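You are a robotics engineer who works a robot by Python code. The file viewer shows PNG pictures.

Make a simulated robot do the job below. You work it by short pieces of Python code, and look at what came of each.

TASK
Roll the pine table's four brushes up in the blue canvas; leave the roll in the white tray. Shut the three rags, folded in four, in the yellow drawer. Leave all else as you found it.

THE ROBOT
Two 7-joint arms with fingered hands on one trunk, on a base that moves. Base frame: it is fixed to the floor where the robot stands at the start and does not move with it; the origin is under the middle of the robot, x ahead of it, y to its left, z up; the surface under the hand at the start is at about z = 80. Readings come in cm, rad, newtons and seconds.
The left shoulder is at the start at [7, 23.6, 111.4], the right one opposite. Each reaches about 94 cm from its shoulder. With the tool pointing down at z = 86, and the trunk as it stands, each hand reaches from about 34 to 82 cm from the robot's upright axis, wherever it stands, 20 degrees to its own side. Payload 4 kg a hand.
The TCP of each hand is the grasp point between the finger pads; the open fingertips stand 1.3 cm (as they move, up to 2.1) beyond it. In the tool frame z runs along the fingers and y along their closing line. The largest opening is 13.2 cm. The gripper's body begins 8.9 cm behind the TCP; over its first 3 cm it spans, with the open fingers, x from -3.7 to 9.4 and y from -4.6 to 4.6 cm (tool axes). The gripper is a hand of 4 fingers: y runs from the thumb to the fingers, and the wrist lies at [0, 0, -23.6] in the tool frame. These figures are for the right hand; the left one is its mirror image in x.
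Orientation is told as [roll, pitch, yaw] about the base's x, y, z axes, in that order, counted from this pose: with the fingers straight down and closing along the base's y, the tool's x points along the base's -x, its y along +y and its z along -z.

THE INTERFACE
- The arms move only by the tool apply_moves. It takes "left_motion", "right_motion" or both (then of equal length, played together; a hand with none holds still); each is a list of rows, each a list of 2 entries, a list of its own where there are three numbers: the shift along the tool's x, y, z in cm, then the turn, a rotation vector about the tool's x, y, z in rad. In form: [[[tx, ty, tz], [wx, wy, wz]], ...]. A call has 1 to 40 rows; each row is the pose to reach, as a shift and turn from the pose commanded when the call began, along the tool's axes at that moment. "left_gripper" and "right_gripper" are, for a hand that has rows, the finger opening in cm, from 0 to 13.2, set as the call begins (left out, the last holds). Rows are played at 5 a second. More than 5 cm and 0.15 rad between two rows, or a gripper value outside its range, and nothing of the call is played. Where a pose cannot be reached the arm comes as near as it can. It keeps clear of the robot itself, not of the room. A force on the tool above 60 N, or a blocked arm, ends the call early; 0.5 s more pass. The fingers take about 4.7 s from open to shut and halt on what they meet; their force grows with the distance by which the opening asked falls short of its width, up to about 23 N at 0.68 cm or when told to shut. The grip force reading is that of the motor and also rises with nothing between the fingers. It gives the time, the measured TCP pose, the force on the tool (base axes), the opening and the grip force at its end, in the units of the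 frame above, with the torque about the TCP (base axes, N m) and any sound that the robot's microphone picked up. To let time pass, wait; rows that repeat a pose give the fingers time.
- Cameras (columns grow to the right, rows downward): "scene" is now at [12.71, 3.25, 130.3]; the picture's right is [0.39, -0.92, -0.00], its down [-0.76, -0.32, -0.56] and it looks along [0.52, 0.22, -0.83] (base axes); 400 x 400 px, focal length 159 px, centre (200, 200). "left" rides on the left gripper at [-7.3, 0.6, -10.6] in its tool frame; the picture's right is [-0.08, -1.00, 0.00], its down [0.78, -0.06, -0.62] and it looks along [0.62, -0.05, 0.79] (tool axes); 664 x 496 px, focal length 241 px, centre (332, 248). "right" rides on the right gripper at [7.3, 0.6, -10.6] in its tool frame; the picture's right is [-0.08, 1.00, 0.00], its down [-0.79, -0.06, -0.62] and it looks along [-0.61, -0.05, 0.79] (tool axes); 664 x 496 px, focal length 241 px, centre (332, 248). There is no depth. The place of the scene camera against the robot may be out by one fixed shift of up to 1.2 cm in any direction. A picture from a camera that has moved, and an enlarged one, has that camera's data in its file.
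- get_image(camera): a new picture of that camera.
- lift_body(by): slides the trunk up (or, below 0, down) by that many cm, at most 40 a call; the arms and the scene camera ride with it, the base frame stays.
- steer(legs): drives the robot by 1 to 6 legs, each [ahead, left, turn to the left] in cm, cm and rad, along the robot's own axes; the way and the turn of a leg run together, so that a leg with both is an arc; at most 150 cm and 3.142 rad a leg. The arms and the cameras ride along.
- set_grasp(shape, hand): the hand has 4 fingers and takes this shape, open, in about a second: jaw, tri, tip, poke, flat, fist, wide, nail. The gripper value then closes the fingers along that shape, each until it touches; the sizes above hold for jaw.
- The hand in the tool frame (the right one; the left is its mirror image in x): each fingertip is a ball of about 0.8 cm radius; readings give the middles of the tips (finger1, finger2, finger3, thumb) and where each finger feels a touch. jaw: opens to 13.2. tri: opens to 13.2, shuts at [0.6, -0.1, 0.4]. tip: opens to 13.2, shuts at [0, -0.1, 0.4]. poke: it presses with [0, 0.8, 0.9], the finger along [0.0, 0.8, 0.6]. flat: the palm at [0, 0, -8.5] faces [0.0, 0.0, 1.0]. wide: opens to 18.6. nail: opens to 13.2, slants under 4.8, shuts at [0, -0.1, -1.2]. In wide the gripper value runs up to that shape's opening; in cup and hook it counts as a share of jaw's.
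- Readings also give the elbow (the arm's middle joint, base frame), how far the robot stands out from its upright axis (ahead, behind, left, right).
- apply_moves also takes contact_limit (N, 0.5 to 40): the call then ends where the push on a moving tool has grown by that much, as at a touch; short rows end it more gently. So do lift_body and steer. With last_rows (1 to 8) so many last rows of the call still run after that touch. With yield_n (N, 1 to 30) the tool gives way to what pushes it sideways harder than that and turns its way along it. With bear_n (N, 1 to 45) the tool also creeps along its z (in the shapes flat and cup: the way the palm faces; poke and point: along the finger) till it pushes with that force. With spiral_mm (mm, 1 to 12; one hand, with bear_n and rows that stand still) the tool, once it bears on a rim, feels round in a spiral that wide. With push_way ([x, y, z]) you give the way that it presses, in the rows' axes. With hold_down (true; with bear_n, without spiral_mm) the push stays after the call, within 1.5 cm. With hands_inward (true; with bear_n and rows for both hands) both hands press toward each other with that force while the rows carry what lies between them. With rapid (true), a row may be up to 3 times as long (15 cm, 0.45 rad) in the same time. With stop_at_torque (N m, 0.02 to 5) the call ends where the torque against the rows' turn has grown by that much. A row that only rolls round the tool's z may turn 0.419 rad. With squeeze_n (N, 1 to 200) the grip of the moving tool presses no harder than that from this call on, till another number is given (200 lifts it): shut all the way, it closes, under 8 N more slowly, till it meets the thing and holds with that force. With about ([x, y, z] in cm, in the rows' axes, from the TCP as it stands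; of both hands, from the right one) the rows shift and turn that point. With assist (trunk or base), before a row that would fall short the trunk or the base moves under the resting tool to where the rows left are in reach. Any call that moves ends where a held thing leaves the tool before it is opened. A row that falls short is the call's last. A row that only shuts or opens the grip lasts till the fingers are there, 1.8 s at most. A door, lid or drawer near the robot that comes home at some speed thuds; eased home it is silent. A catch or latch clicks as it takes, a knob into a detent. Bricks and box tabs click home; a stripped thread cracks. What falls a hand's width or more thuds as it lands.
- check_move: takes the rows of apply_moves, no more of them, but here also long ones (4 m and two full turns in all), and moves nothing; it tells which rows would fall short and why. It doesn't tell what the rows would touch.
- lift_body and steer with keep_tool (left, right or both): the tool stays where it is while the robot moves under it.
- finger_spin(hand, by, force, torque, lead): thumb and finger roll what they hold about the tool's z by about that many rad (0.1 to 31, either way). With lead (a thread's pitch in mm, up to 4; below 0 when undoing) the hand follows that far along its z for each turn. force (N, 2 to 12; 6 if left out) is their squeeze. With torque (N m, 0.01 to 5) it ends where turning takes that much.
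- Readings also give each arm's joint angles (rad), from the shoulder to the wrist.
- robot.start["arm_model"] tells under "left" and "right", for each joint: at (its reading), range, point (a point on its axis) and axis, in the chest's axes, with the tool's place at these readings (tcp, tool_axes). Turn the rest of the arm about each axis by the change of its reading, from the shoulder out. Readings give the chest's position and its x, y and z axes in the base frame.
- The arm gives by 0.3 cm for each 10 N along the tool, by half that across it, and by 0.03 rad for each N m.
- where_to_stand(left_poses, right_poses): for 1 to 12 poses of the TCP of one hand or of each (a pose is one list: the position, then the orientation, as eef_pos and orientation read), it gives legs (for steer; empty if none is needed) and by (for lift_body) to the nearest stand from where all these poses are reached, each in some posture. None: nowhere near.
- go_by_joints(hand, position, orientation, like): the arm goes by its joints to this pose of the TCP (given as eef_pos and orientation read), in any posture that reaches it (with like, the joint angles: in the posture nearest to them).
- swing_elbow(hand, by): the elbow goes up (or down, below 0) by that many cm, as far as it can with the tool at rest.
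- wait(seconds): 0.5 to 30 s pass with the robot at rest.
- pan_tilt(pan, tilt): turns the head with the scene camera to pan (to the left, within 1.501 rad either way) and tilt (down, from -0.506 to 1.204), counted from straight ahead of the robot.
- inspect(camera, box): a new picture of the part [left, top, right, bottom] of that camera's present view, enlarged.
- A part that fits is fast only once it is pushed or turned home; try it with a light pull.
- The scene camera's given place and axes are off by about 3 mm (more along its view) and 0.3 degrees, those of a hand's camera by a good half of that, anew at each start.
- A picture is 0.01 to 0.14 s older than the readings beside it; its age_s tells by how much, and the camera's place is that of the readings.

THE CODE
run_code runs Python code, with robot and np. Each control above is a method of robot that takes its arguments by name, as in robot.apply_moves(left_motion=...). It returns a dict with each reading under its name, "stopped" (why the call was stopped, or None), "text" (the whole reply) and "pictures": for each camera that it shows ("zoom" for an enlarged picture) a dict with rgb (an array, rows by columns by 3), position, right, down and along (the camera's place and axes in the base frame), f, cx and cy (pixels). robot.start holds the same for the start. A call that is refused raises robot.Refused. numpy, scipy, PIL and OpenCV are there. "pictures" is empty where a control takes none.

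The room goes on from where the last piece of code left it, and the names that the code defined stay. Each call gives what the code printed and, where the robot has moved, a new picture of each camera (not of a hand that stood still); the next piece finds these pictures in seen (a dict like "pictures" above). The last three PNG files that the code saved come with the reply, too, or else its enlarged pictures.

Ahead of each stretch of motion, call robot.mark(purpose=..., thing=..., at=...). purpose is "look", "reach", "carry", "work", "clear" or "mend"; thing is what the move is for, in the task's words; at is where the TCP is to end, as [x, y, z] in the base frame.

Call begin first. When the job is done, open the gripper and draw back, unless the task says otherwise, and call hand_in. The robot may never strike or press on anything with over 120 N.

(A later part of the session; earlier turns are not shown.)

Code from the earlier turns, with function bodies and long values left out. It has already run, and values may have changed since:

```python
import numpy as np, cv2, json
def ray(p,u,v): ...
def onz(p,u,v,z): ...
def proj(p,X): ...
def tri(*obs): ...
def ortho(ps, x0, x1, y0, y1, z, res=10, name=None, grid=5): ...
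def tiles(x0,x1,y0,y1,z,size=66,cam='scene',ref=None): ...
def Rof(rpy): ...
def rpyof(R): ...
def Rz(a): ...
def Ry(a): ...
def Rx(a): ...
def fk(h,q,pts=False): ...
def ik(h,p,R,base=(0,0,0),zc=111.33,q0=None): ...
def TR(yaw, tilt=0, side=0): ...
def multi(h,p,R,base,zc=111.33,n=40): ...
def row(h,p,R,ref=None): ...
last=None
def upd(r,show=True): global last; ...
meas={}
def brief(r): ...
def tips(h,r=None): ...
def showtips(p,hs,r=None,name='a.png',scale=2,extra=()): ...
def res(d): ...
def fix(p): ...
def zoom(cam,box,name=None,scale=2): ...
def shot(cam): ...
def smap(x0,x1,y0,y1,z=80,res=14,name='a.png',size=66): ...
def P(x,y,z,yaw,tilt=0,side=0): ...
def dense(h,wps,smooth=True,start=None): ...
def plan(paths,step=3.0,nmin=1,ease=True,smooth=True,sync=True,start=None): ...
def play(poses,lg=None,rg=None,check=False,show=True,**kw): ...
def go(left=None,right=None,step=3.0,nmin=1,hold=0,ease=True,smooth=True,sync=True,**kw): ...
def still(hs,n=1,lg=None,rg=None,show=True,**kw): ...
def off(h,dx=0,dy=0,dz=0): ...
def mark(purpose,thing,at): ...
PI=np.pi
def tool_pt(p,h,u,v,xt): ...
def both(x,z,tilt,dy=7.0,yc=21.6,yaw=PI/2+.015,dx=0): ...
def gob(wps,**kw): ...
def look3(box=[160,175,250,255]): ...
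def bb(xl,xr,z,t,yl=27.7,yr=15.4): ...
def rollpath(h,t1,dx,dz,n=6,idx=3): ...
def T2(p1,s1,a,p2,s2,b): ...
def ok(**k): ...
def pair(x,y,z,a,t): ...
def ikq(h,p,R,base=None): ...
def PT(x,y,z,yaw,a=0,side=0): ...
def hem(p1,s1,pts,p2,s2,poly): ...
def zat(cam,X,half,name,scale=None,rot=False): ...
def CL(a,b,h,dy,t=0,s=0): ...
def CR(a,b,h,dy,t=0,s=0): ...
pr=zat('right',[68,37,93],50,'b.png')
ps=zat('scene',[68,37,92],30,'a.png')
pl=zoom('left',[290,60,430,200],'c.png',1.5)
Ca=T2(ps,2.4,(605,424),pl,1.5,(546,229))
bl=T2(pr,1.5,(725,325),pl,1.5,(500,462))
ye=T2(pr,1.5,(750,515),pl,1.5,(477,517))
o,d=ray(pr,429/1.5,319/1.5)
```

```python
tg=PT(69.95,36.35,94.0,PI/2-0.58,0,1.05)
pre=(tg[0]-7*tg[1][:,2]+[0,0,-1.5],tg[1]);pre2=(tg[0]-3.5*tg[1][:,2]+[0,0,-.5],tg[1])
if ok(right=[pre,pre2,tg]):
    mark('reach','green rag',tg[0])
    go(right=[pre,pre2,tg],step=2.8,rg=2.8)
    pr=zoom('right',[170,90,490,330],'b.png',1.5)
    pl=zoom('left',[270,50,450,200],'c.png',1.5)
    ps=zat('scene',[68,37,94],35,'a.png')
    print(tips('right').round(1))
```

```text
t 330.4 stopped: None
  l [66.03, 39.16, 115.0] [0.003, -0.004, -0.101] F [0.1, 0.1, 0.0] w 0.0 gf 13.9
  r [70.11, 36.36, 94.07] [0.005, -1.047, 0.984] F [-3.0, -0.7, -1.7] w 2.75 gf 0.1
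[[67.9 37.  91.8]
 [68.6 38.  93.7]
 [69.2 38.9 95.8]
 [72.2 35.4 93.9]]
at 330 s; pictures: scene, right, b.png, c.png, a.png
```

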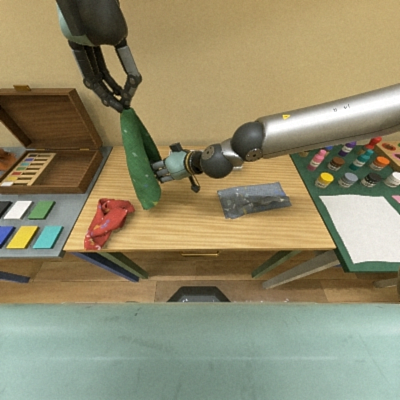

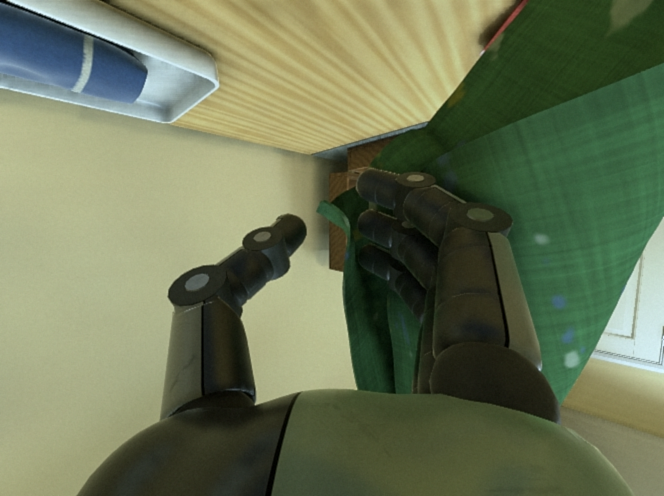

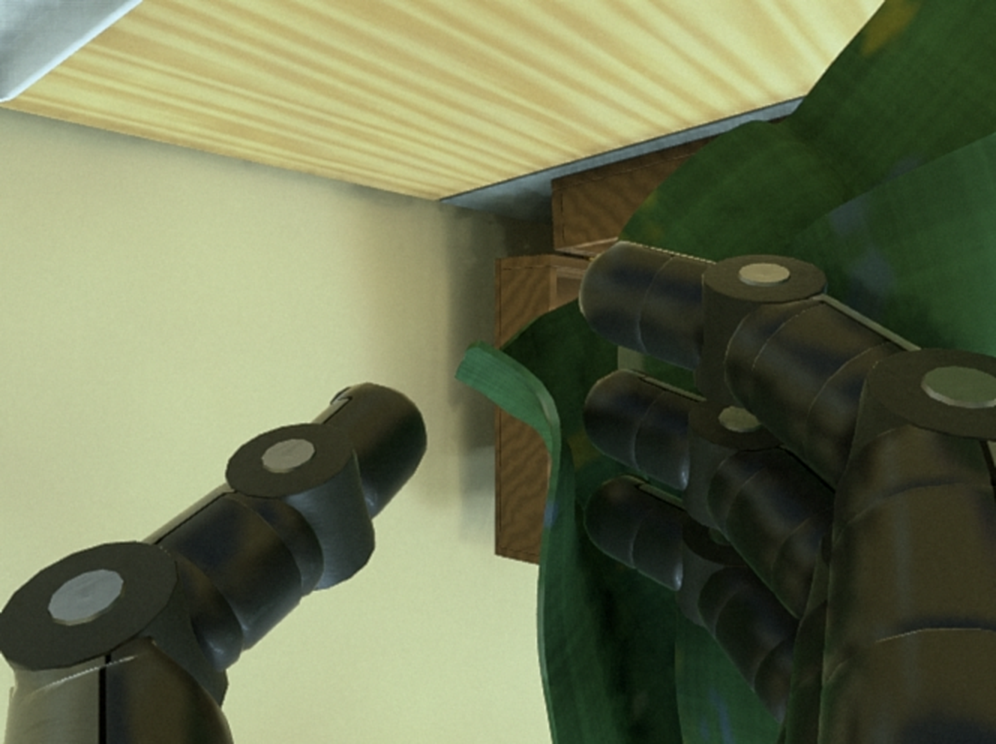

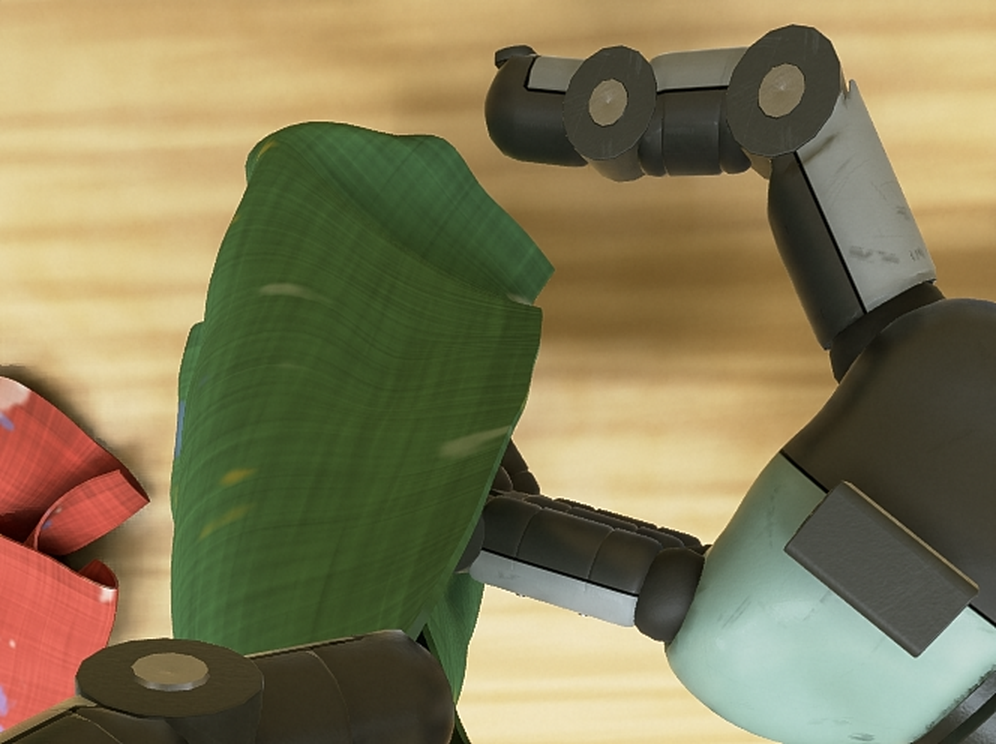

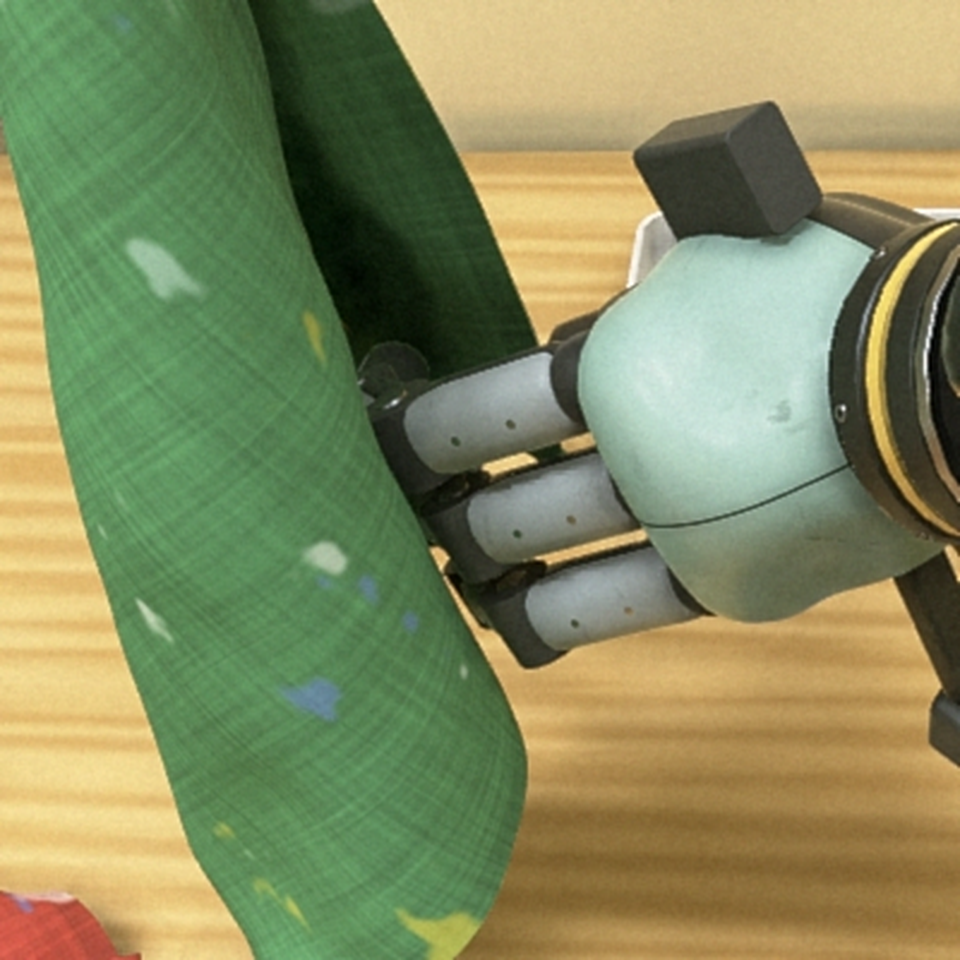

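```python
Rr=[PT(69,30.5,98.5,PI/2-0.4,0,0.85),PT(67.5,24.5,106,PI/2-0.2,0,0.45),PT(66,25,113.5,PI/2-0.1,-0.03,0.1)]
L=[PT(66,40.5,112,-0.1,0,0),PT(66,41.5,107,-0.1,0,0),PT(66,39,102,-0.1,0,0)]
print([np.linalg.norm(a[0]-b[0]).round(1) for a,b in zip(L,Rr)])
if ok(left=L,right=Rr):
    r=still(['right'],n=6,rg=0,squeeze_n=14)
    if r['right_gripper_force']>10:
        mark('work','green rag',Rr[-1][0])
        go(left=L,right=Rr,step=2.2)
    ps=zat('scene',[66,32,98],65,'a.png')
    pr=zoom('right',[200,30,480,330],'b.png',1.5)
```

```text
[np.float64(17.1), np.float64(17.1), np.float64(18.1)]
t 333.2 stopped: None
  l [66.03, 39.16, 114.99] [0.003, -0.004, -0.101] F [0.2, 0.0, -0.5] w 0.0 gf 13.5
  r [70.11, 36.36, 94.09] [0.005, -1.048, 0.986] F [-3.1, -0.6, -1.5] w 0.0 gf 13.5
t 336.9 stopped: None
  l [65.98, 38.83, 102.05] [0.0, -0.005, -0.103] F [0.4, -2.5, 3.4] w 0.0 gf 13.9
  r [65.99, 24.97, 113.36] [-0.028, -0.101, 1.47] F [-0.6, 2.6, -4.3] w 0.0 gf 13.7
at 338 s; pictures: scene, right, left, a.png, b.png
```

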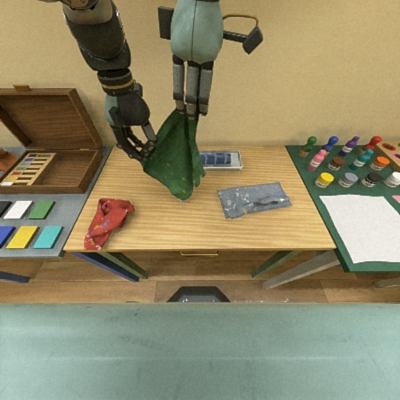

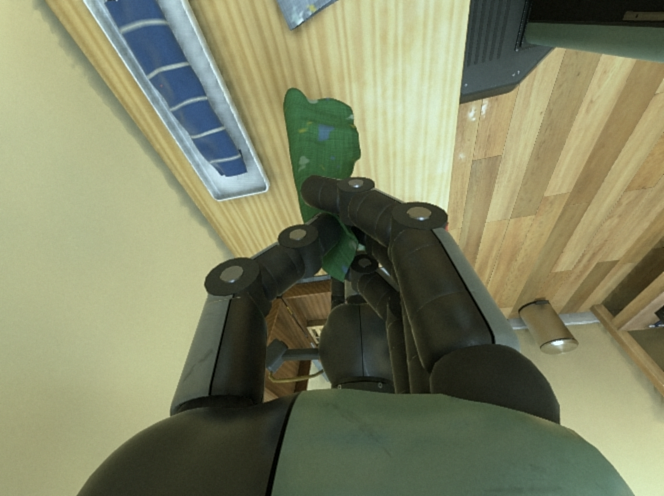

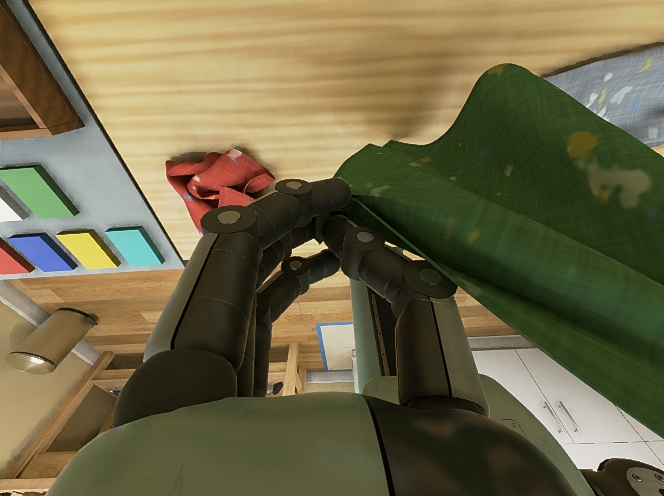

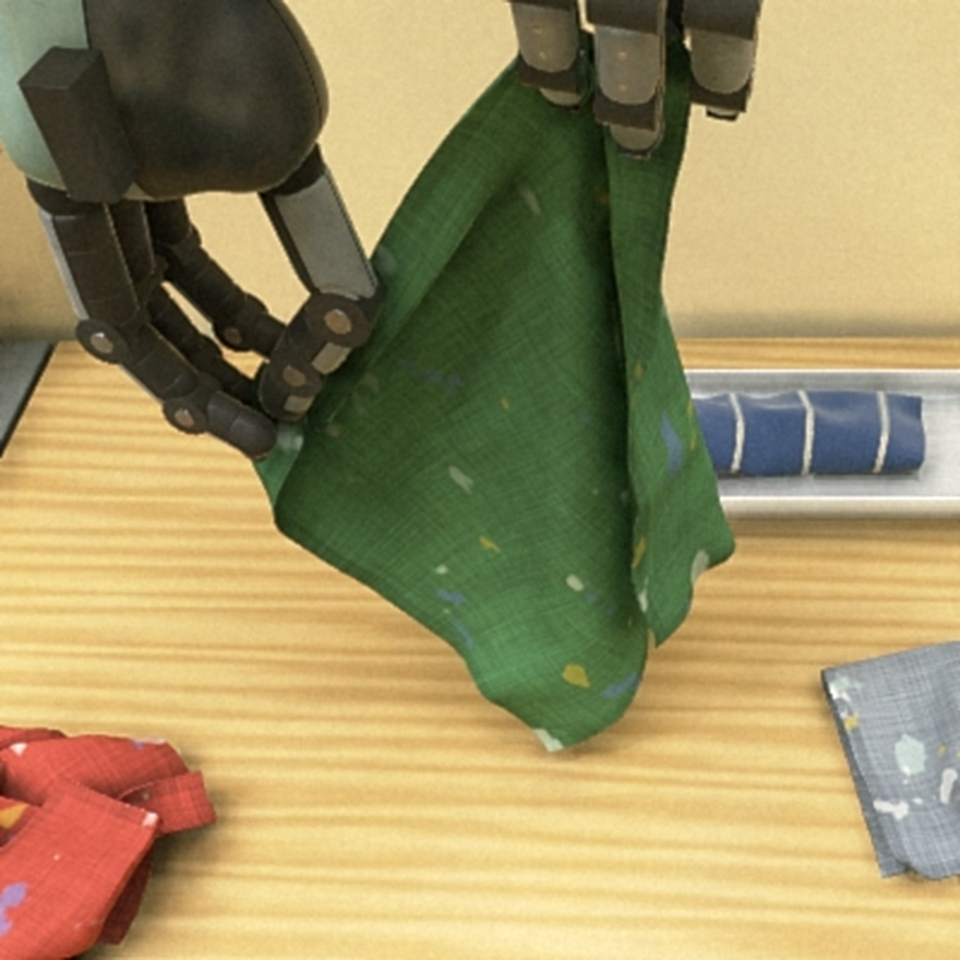

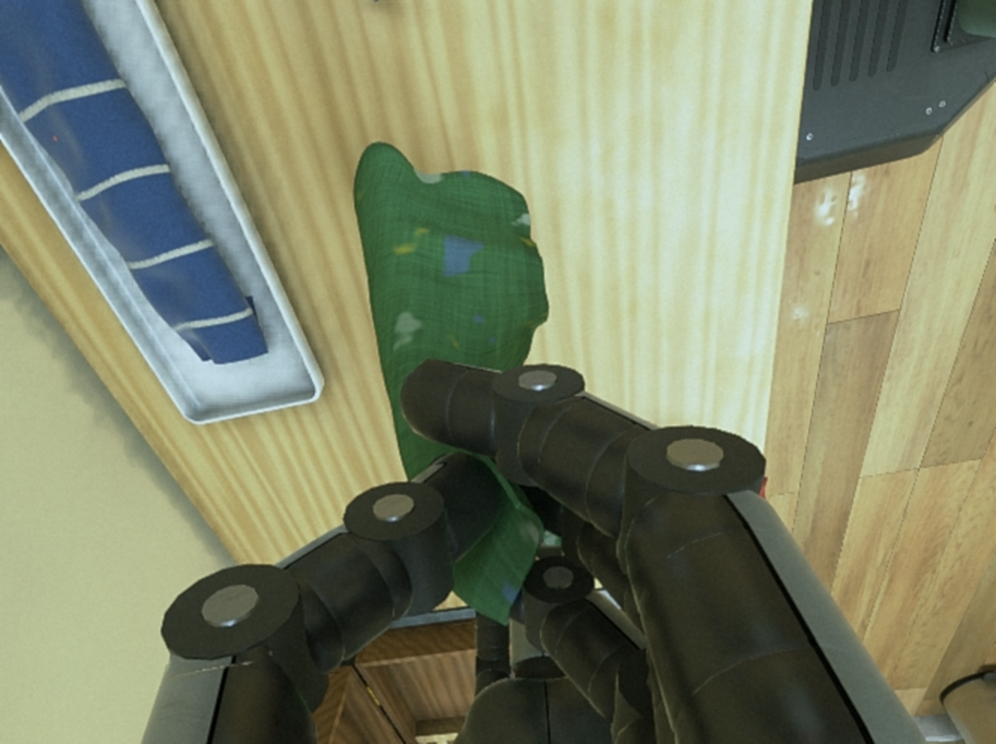

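```python
L=[PT(66,40,102,-0.1,0,0),PT(65.5,44,100,0.7,0,-0.3),PT(65,46,96,PI/2,0,-0.8)]
if ok(left=L):
    mark('reach','green rag',L[-1][0])
    still(['left'],n=3,lg=3.0)
    go(left=L,step=2.8)
    ps=zat('scene',[66,28,98],60,'a.png')
    pl=zat('left',[66,28,94],130,'b.png')
    pr=zoom('right',[200,30,480,330],'c.png',1.5)
```

```text
t 341.8 stopped: None
  l [66.03, 38.7, 102.12] [-0.002, -0.004, -0.103] F [0.1, 0.2, 0.0] w 3.03 gf 0.1
  r [66.05, 24.97, 113.45] [-0.028, -0.105, 1.469] F [-0.3, -0.1, -1.0] w 0.0 gf 14.2
t 346.5 stopped: None
  l [64.9, 46.28, 95.92] [0.005, 0.801, 1.578] F [0.0, 0.2, -0.5] w 3.03 gf 0.0
  r [66.04, 25.02, 113.45] [-0.028, -0.105, 1.469] F [-0.4, 0.1, -1.2] w 0.0 gf 13.7
at 347 s; pictures: scene, left, a.png, b.png, c.png
```

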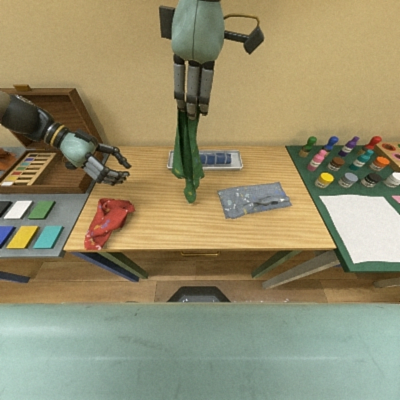

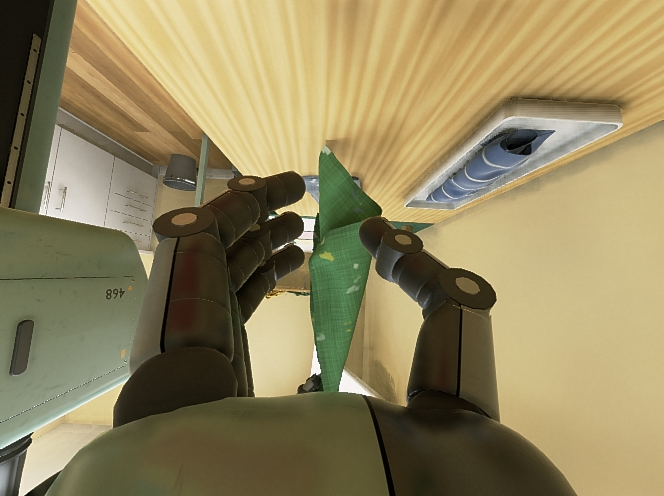

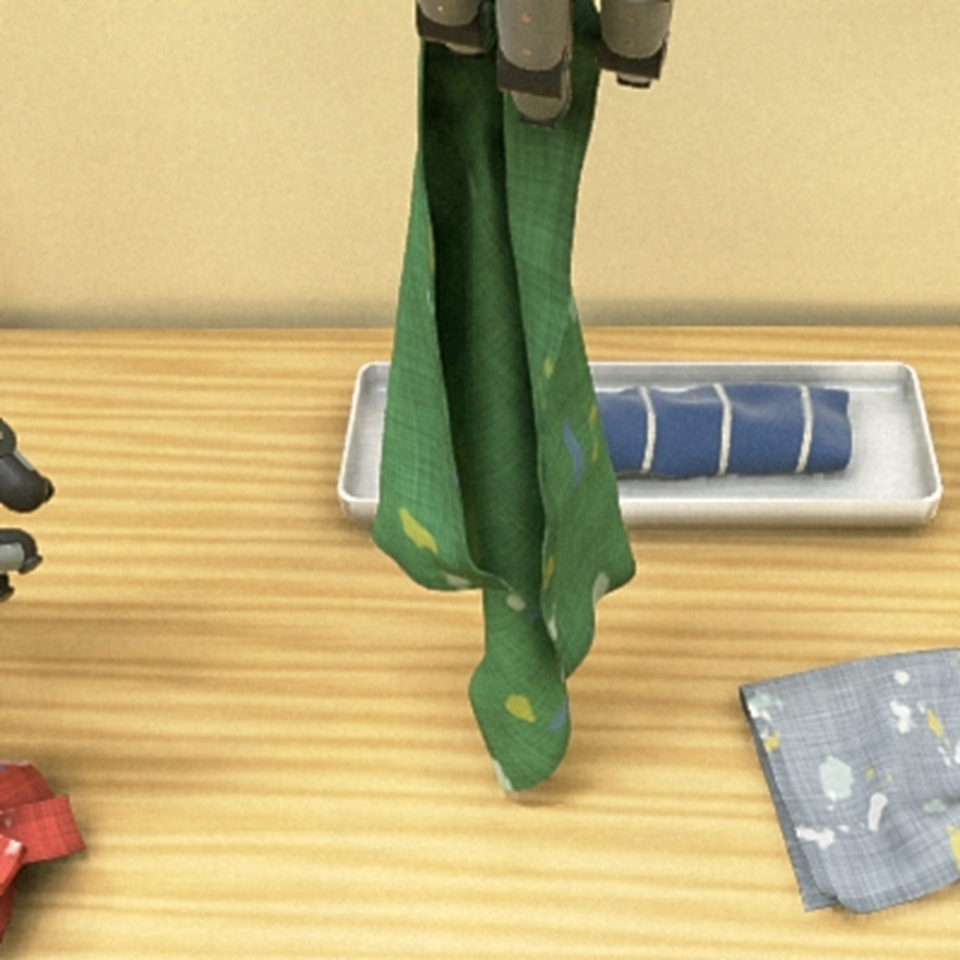

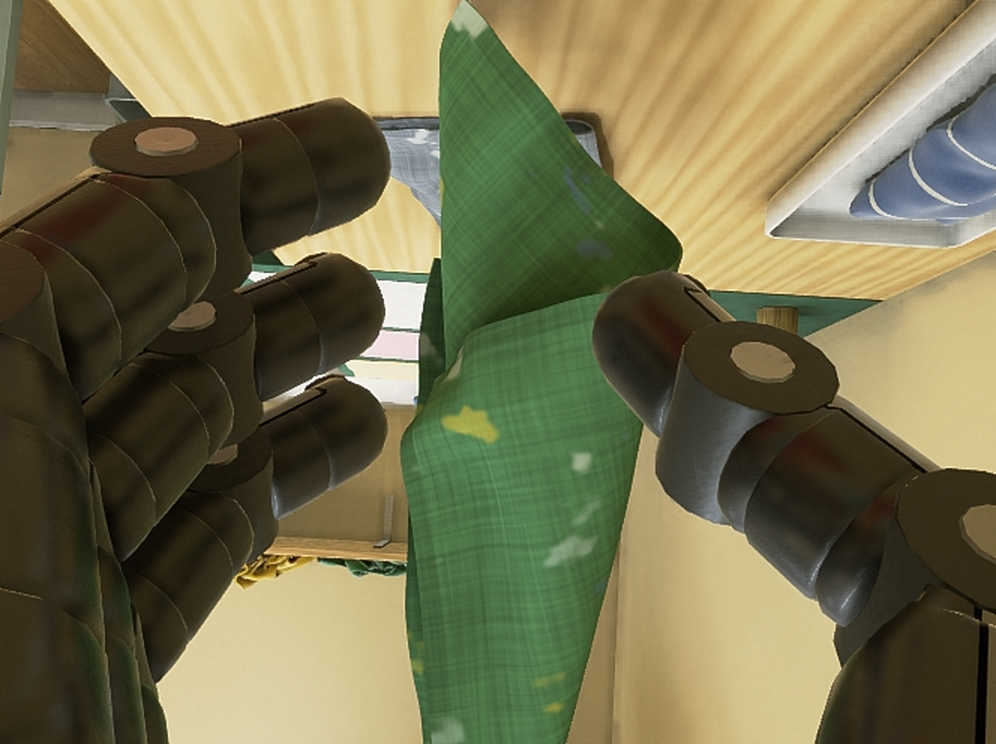

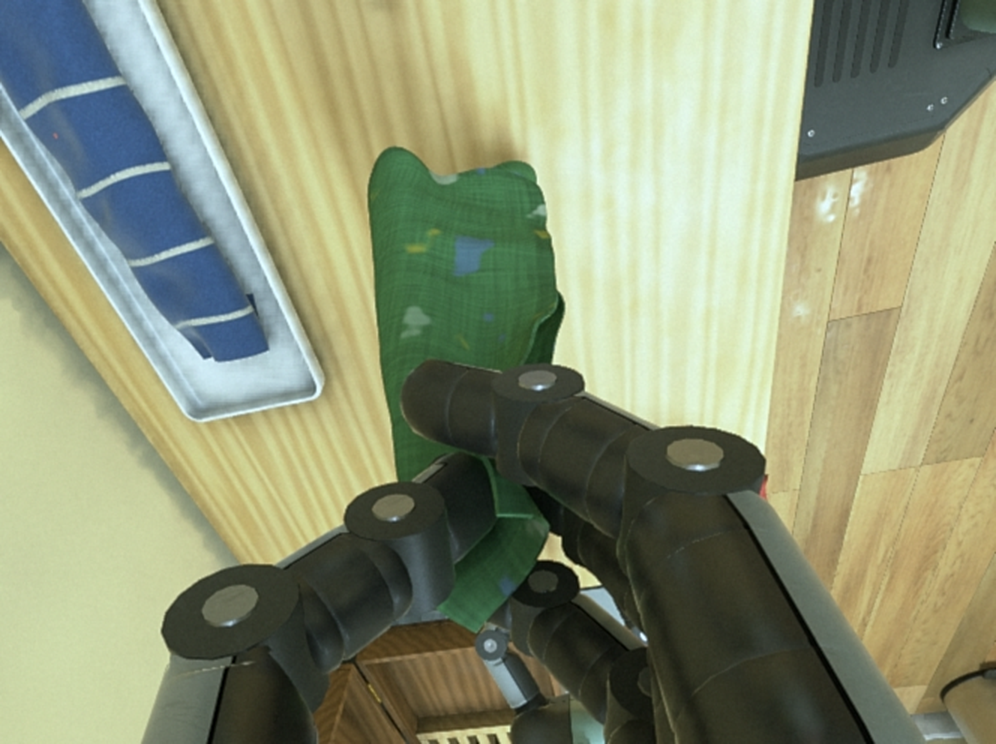

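```python
ps=zat('scene',[64,27,92],24,'a.png')
pl=zat('left',[65,28,93],55,'b.png')
```

```text
at 347 s; pictures: a.png, b.png
```

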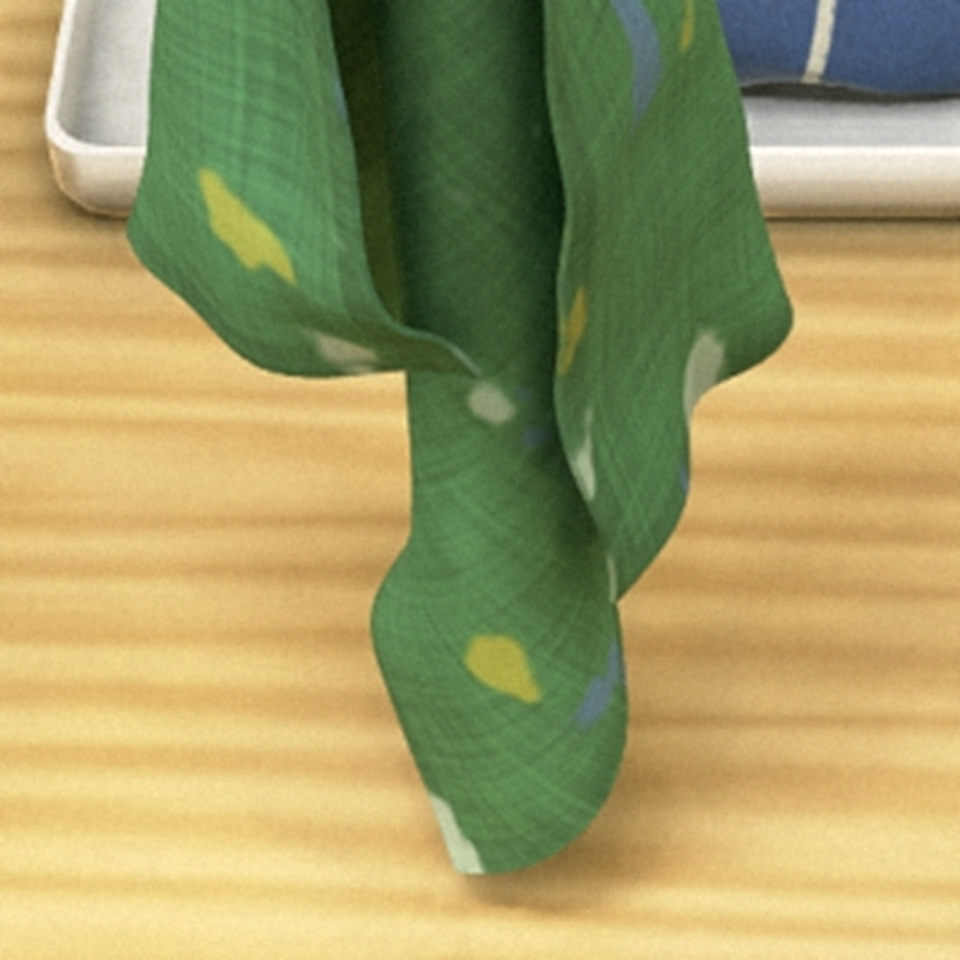

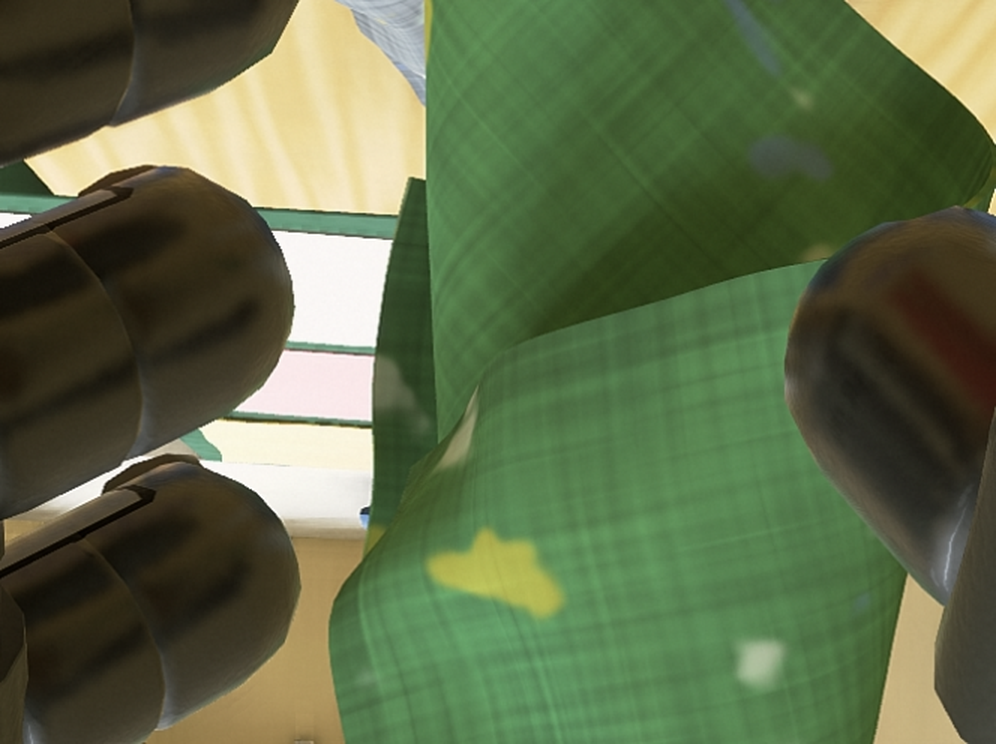

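```python
print('yellow',T2(ps,2.4,(245,230),pl,1.5,(497,575)),'white',T2(ps,2.4,(345,352),pl,1.5,(460,440)))
print('other corner',T2(ps,2.4,(617,601),pl,1.5,(410,178)))
hem(ps,2.4,[(330,20),(350,120),(362,250),(385,310),(420,332),(482,376)],pl,1.5,[(350,744),(331,640),(335,600),(380,535),(410,475),(440,440)])
hem(ps,2.4,[(130,240),(200,320),(270,370),(330,378),(410,371)],pl,1.5,[(825,260),(650,300),(505,352),(480,385),(440,450)])
print(meas['right'][0])
for yaw in (0,0.3,0.6): print(yaw,ikq('right',*PT(66,25,113.5,yaw)))
```

```text
yellow (array([65.17, 30.36, 96.11]), 0.12) white (array([64.59, 28.98, 94.18]), 0.11)
other corner (array([63.6 , 24.84, 89.51]), 0.14)
(330, 20) [350. 744.] [64.18 28.68 99.4 ] 1.38
(350, 120) [350. 744.] [63.75 28.4  98.88] 0.71
(362, 250) [345. 714.] [63.16 28.23 97.95] 0.0
(385, 310) [332. 647.] [62.91 27.95 97.02] 0.0
(420, 332) [333. 622.] [62.87 27.47 96.64] 0.0
(482, 376) [389. 517.] [63.55 26.72 95.02] 0.0
(130, 240) [825. 260.] [68.79 33.19 92.24] 0.1
(200, 320) [664. 297.] [66.94 31.74 92.47] 0.0
(270, 370) [455. 425.] [64.42 30.11 94.05] 0.0
(330, 378) [457. 423.] [64.44 29.21 93.9 ] 0.0
(410, 371) [588. 322.] [66.23 28.27 92.19] 0.0
[ 66.04  25.02 113.45]
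0 (0.0, array([ 2.58, -0.  , -2.05,  1.37, -1.43,  1.08,  1.24]))
0.3 (0.0, array([ 2.58, -0.  , -2.05,  1.37, -1.43,  1.08,  0.94]))
0.6 (0.0, array([ 2.58, -0.  , -2.05,  1.37, -1.43,  1.08,  0.64]))
at 347 s; pictures: none, as the robot has not moved
```

```python
for dy in (0.6,0.9,1.2):
    print(dy,ikq('left',*PT(71,28,96,PI/2+dy,0,-1.05)))
Rr=[PT(66.3,25.5,114.3,1.1,-0.02,0.05),PT(67,27,114.3,-0.4,0,0.0)]
if ok(right=Rr):
    mark('work','green rag',Rr[-1][0])
    go(right=Rr,step=2.6,hold=2)
    ps=zat('scene',[69,28,94],30,'a.png')
    pl=zat('left',[69,28,95],75,'b.png')
    pr=zoom('right',[220,40,440,220],'c.png',1.5)
```

```text
0.6 (0.0, array([ 1.91,  1.02, -1.98,  2.26, -0.33, -0.14,  0.16]))
0.9 (0.0, array([ 1.95,  0.91, -1.97,  2.39, -0.47, -0.56,  0.49]))
1.2 (0.0, array([ 2.06,  0.59, -1.96,  2.43, -0.95, -0.84,  1.29]))
t 352.5 stopped: None
  l [64.9, 46.28, 95.91] [0.005, 0.801, 1.576] F [-0.1, 0.4, -0.2] w 3.03 gf 0.1
  r [66.95, 26.92, 114.23] [-0.004, -0.005, -0.398] F [-0.1, 0.0, -0.9] w 0.0 gf 14.2
at 353 s; pictures: scene, right, a.png, b.png, c.png
```

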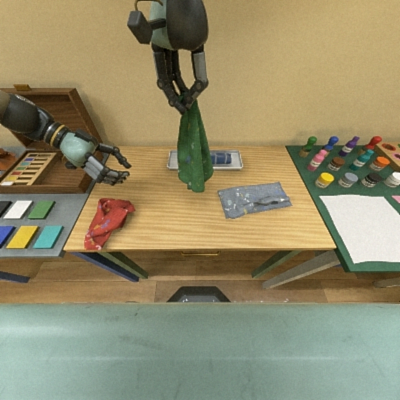

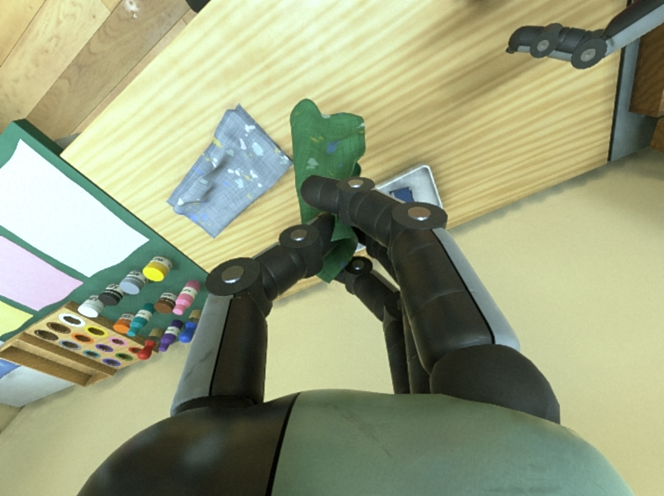

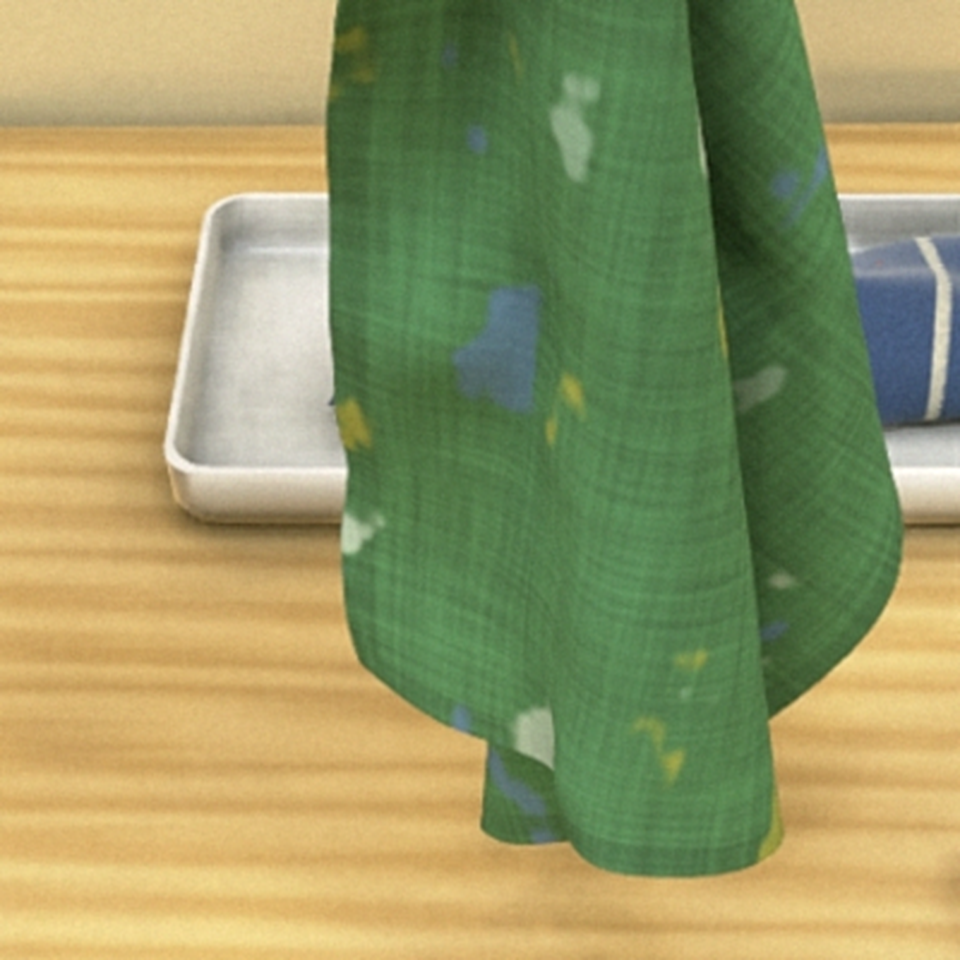

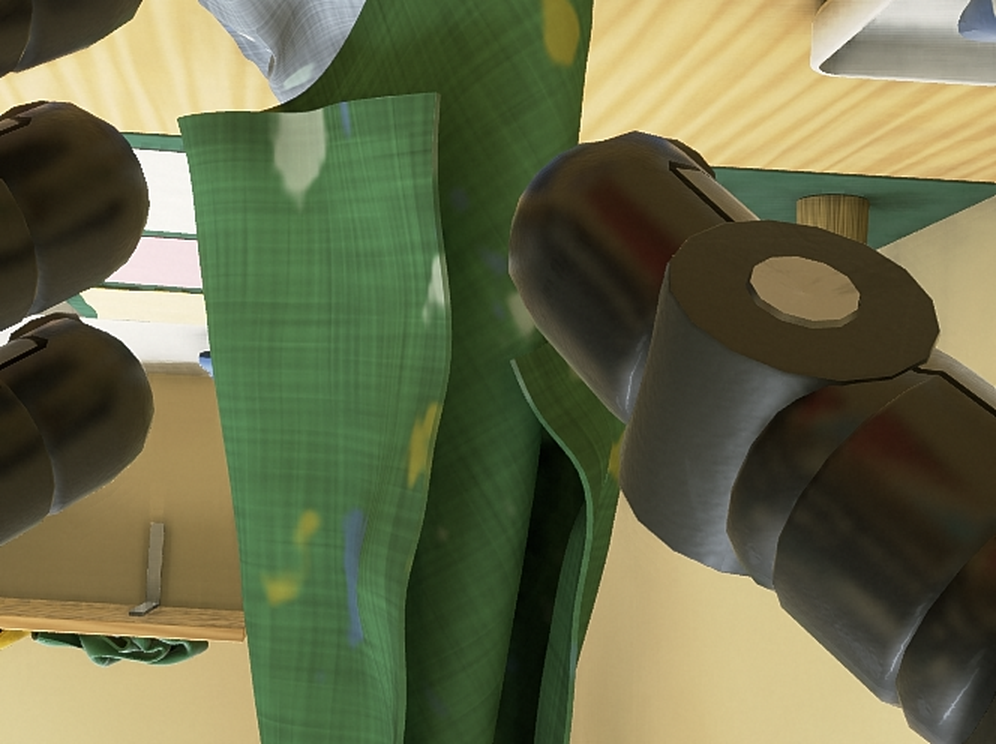

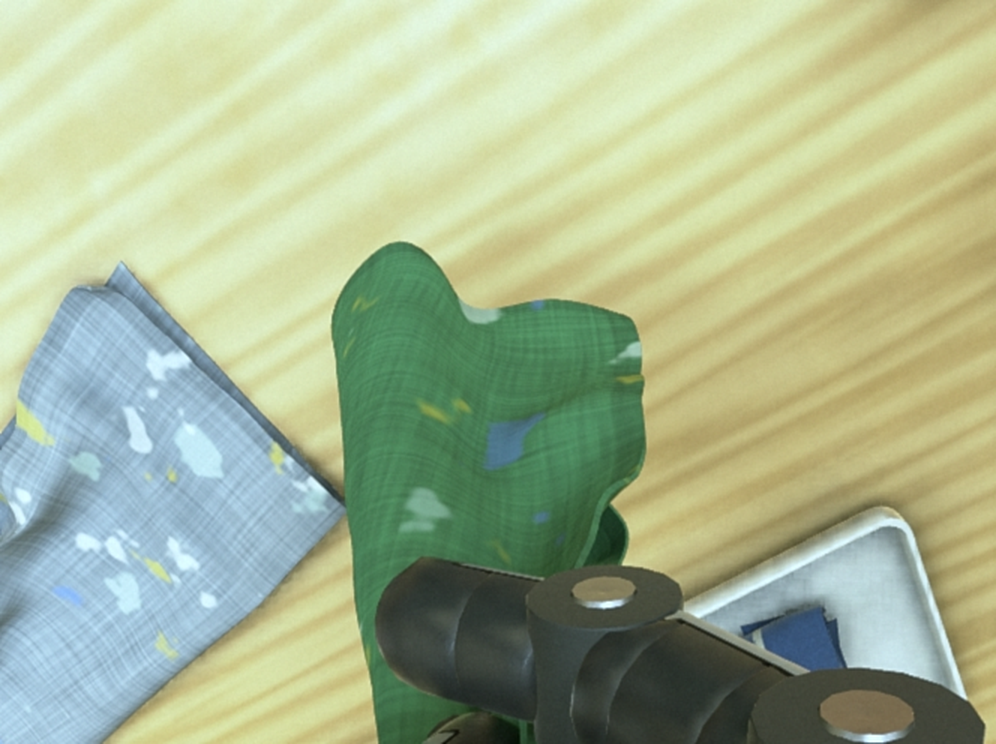

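```python
print('tip',T2(ps,2.4,(330,404),pl,1.5,(512,361)),'Cd',T2(ps,2.4,(358,660),pl,1.5,(439,93)),T2(pr,1.5,(634,320),pl,1.5,(439,93)))
def tr(X): return (Rz(-0.398-1.469)@(np.array(X)-[66.04,25.02,113.45])+meas['right'][0]).round(2)
for n,X in dict(tip=[63.55,26.72,95.0],yellow=[65.17,30.36,96.11],white=[64.59,28.98,94.18],hem=[62.9,27.95,97.0],hem2=[63.16,28.23,97.95],Cd=[63.6,24.84,89.51],b=[66.94,31.74,92.47]).items():
    print(n,tr(X),(proj(pl,tr(X))*1.5).round())
```

```text
tip (array([69.08, 30.82, 95.41]), 0.4) Cd (array([67.34, 30.61, 90.35]), 0.09) (array([67.39, 30.91, 90.4 ]), 0.15)
tip [69.3  28.81 95.78] [518. 408.]
yellow [72.31 26.19 96.89] [639. 479.]
white [71.16 27.15 94.96] [598. 378.]
hem [70.67 29.07 97.78] [588. 518.]
hem2 [70.86 28.74 98.73] [592. 569.]
Cd [67.49 29.31 90.29] [442. 111.]
b [73.11 24.1  93.25] [658. 318.]
at 353 s; pictures: none, as the robot has not moved
```

```python
yw=PI/2+0.3
L=[PT(69.1,36,101,yw,0,-0.95),PT(70.3,32,100,yw,0,-0.95),PT(71.0,29.8,98.8,yw,0,-0.95),PT(71.1,29.45,96.8,yw,0,-0.95)]
if ok(left=L):
    mark('reach','green rag',L[-1][0])
    go(left=L,step=2.0,lg=2.8)
    pl=zoom('left',[200,120,460,320],'b.png',1.5)
    ps=zat('scene',[69,29,96],30,'a.png')
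    pr=zoom('right',[260,90,440,240],'c.png',1.5)
    print(tips('left').round(1))
```

```text
t 356.2 stopped: None
  l [71.09, 29.39, 96.73] [0.005, 0.951, 1.873] F [0.0, 0.8, -0.3] w 2.89 gf 0.1
  r [66.96, 26.93, 114.22] [-0.004, -0.005, -0.398] F [0.0, 0.0, -0.9] w 0.0 gf 13.6
[[68.6 29.7 94.6]
 [69.  28.4 96.4]
 [69.6 27.1 98.3]
 [73.5 29.8 96.6]]
at 358 s; pictures: scene, left, b.png, a.png, c.png
```

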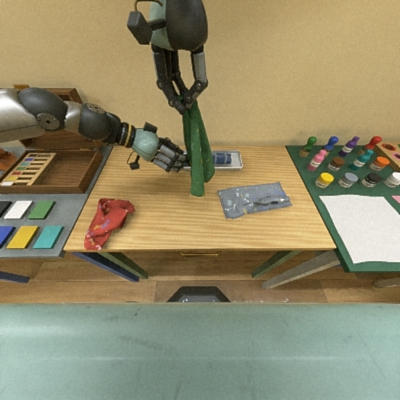

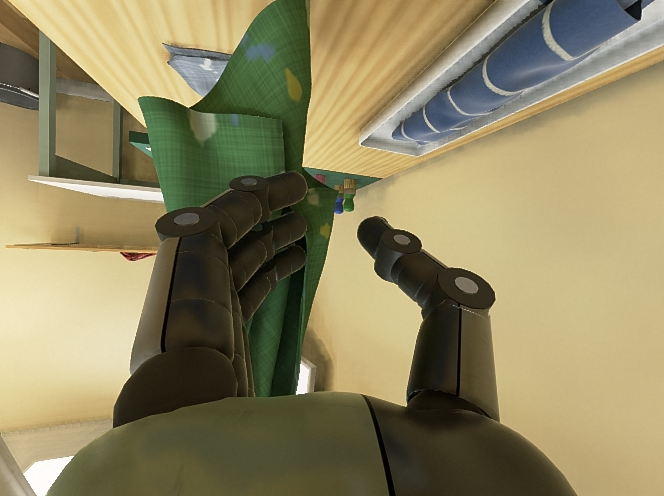

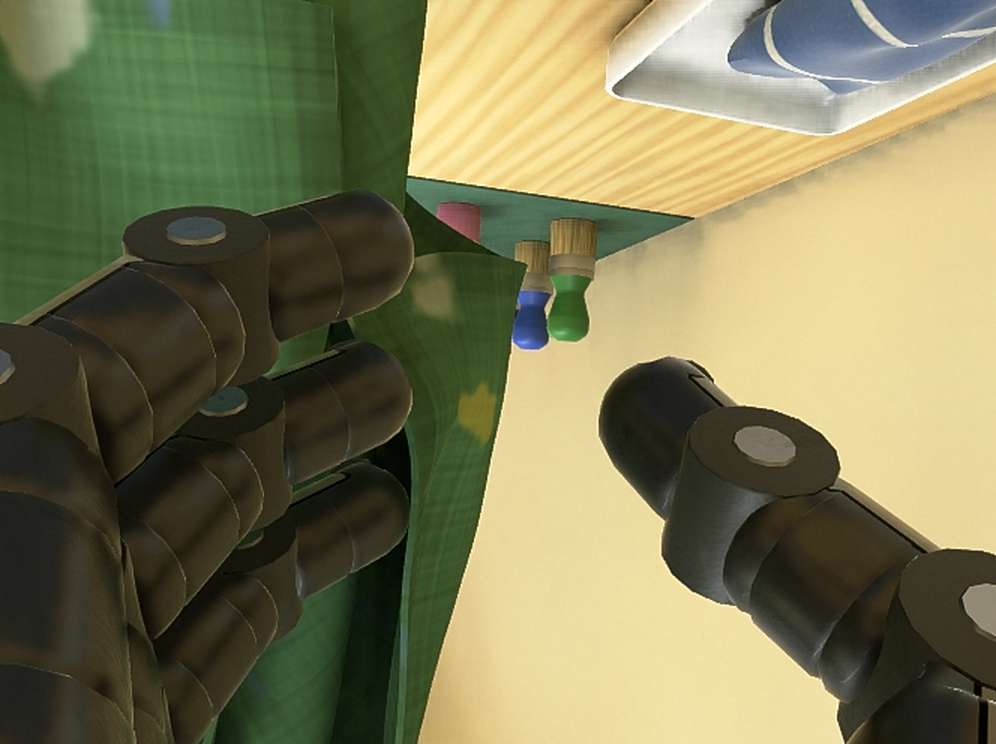

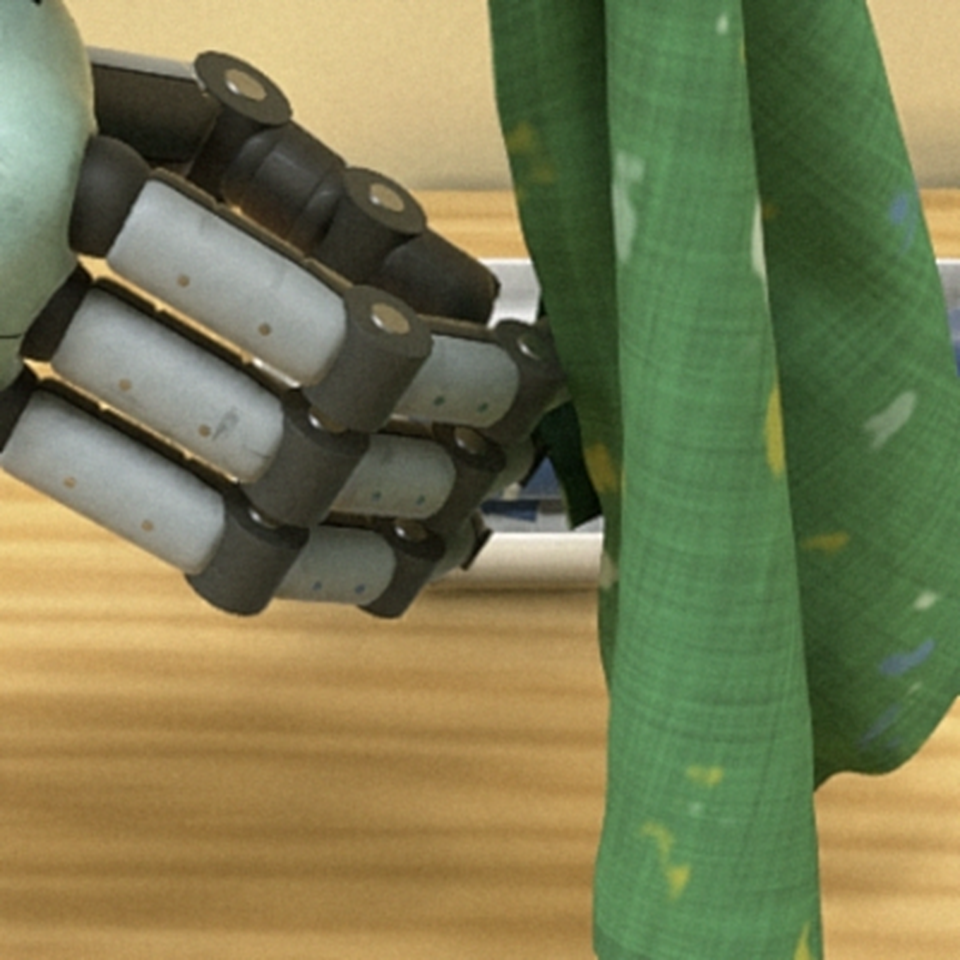

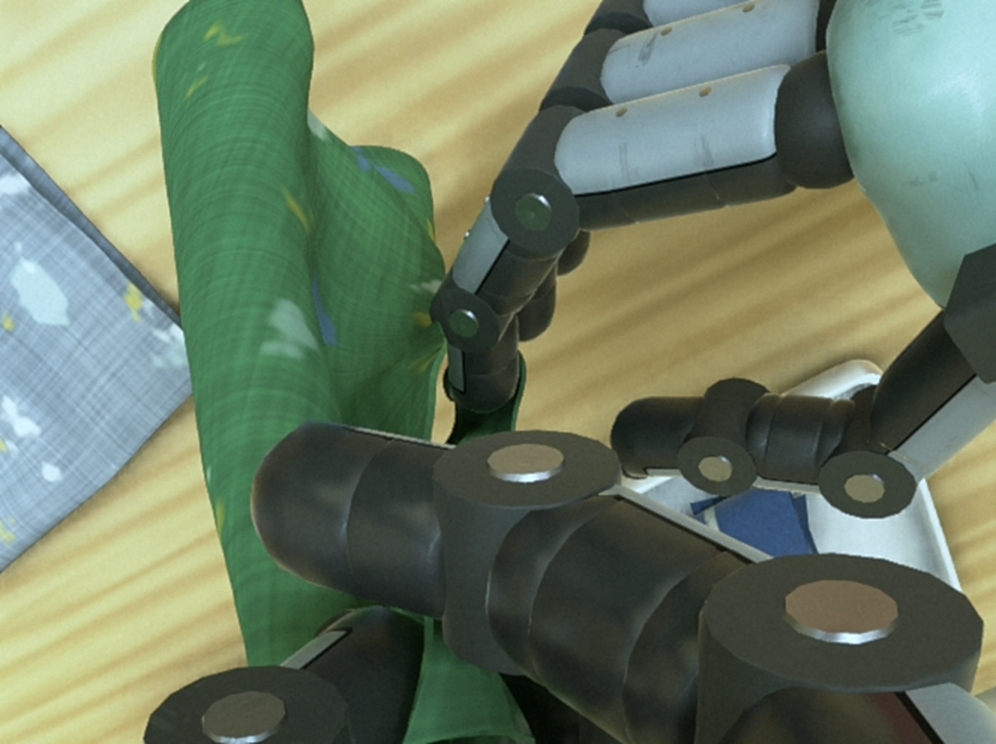

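```python
print(T2(ps,2.4,(533,432),pl,1.5,(350,320)),T2(ps,2.4,(570,528),pl,1.5,(525,263)),T2(ps,2.4,(540,305),pl,1.5,(411,470)))
print(T2(pr,1.5,(520,357),pl,1.5,(405,420)),T2(pr,1.5,(520,357),pl,1.5,(350,320)))
hem(ps,2.4,[(540,305),(541,280),(533,432),(560,480),(570,528)],pl,1.5,[(400,700),(411,470),(395,390),(350,320),(410,255),(480,250),(525,263)])
hem(pr,1.5,[(520,357),(523,390),(516,428)],pl,1.5,[(400,700),(411,470),(395,390),(350,320)])
print('Cd',T2(pr,1.5,(400,152),pl,1.5,(332,5)))
```

```text
(array([69.36, 28.02, 95.91]), 0.65) (array([71.22, 27.65, 93.61]), 0.77) (array([70.47, 27.73, 98.12]), 0.64)
(array([69.91, 28.13, 96.87]), 0.09) (array([69.64, 27.98, 95.64]), 0.74)
(540, 305) [406. 573.] [70.08 27.74 99.24] 0.01
(541, 280) [404. 607.] [70.1  27.68 99.78] 0.0
(533, 432) [396. 397.] [69.69 28.02 96.49] 0.01
(560, 480) [484. 251.] [71.03 27.75 94.08] 0.01
(570, 528) [410. 255.] [69.79 27.43 94.13] 0.16
(520, 357) [407. 449.] [69.86 28.18 97.27] 0.0
(523, 390) [407. 553.] [70.   28.07 98.88] 0.0
(516, 428) [402. 648.] [ 70.1   27.74 100.44] 0.0
Cd (array([67.25, 27.1 , 90.37]), 1.28)
at 358 s; pictures: none, as the robot has not moved
```

```python
L=[PT(71.4,28.8,98.0,PI/2+0.05,0,-0.95),PT(71.6,28.0,98.4,PI/2-0.25,0,-0.95)]
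if ok(left=L):
    mark('reach','green rag',L[-1][0])
    go(left=L,step=1.8)
    pl=zoom('left',[200,120,460,320],'b.png',1.5)
    ps=zat('scene',[69,29,96],30,'a.png')
    pr=zoom('right',[260,90,440,240],'c.png',1.5)
    print(tips('left').round(1))
```

```text
t 361.0 stopped: None
  l [71.61, 28.0, 98.4] [0.005, 0.948, 1.326] F [0.0, 0.3, -0.4] w 2.89 gf 0.1
  r [66.95, 26.91, 114.22] [-0.004, -0.005, -0.398] F [0.0, 0.0, -0.7] w 0.0 gf 13.7
[[ 69.7  29.5  96.3]
 [ 69.3  28.2  98.1]
 [ 69.1  26.8 100. ]
 [ 73.9  27.1  98.2]]
at 362 s; pictures: scene, left, b.png, a.png, c.png
```

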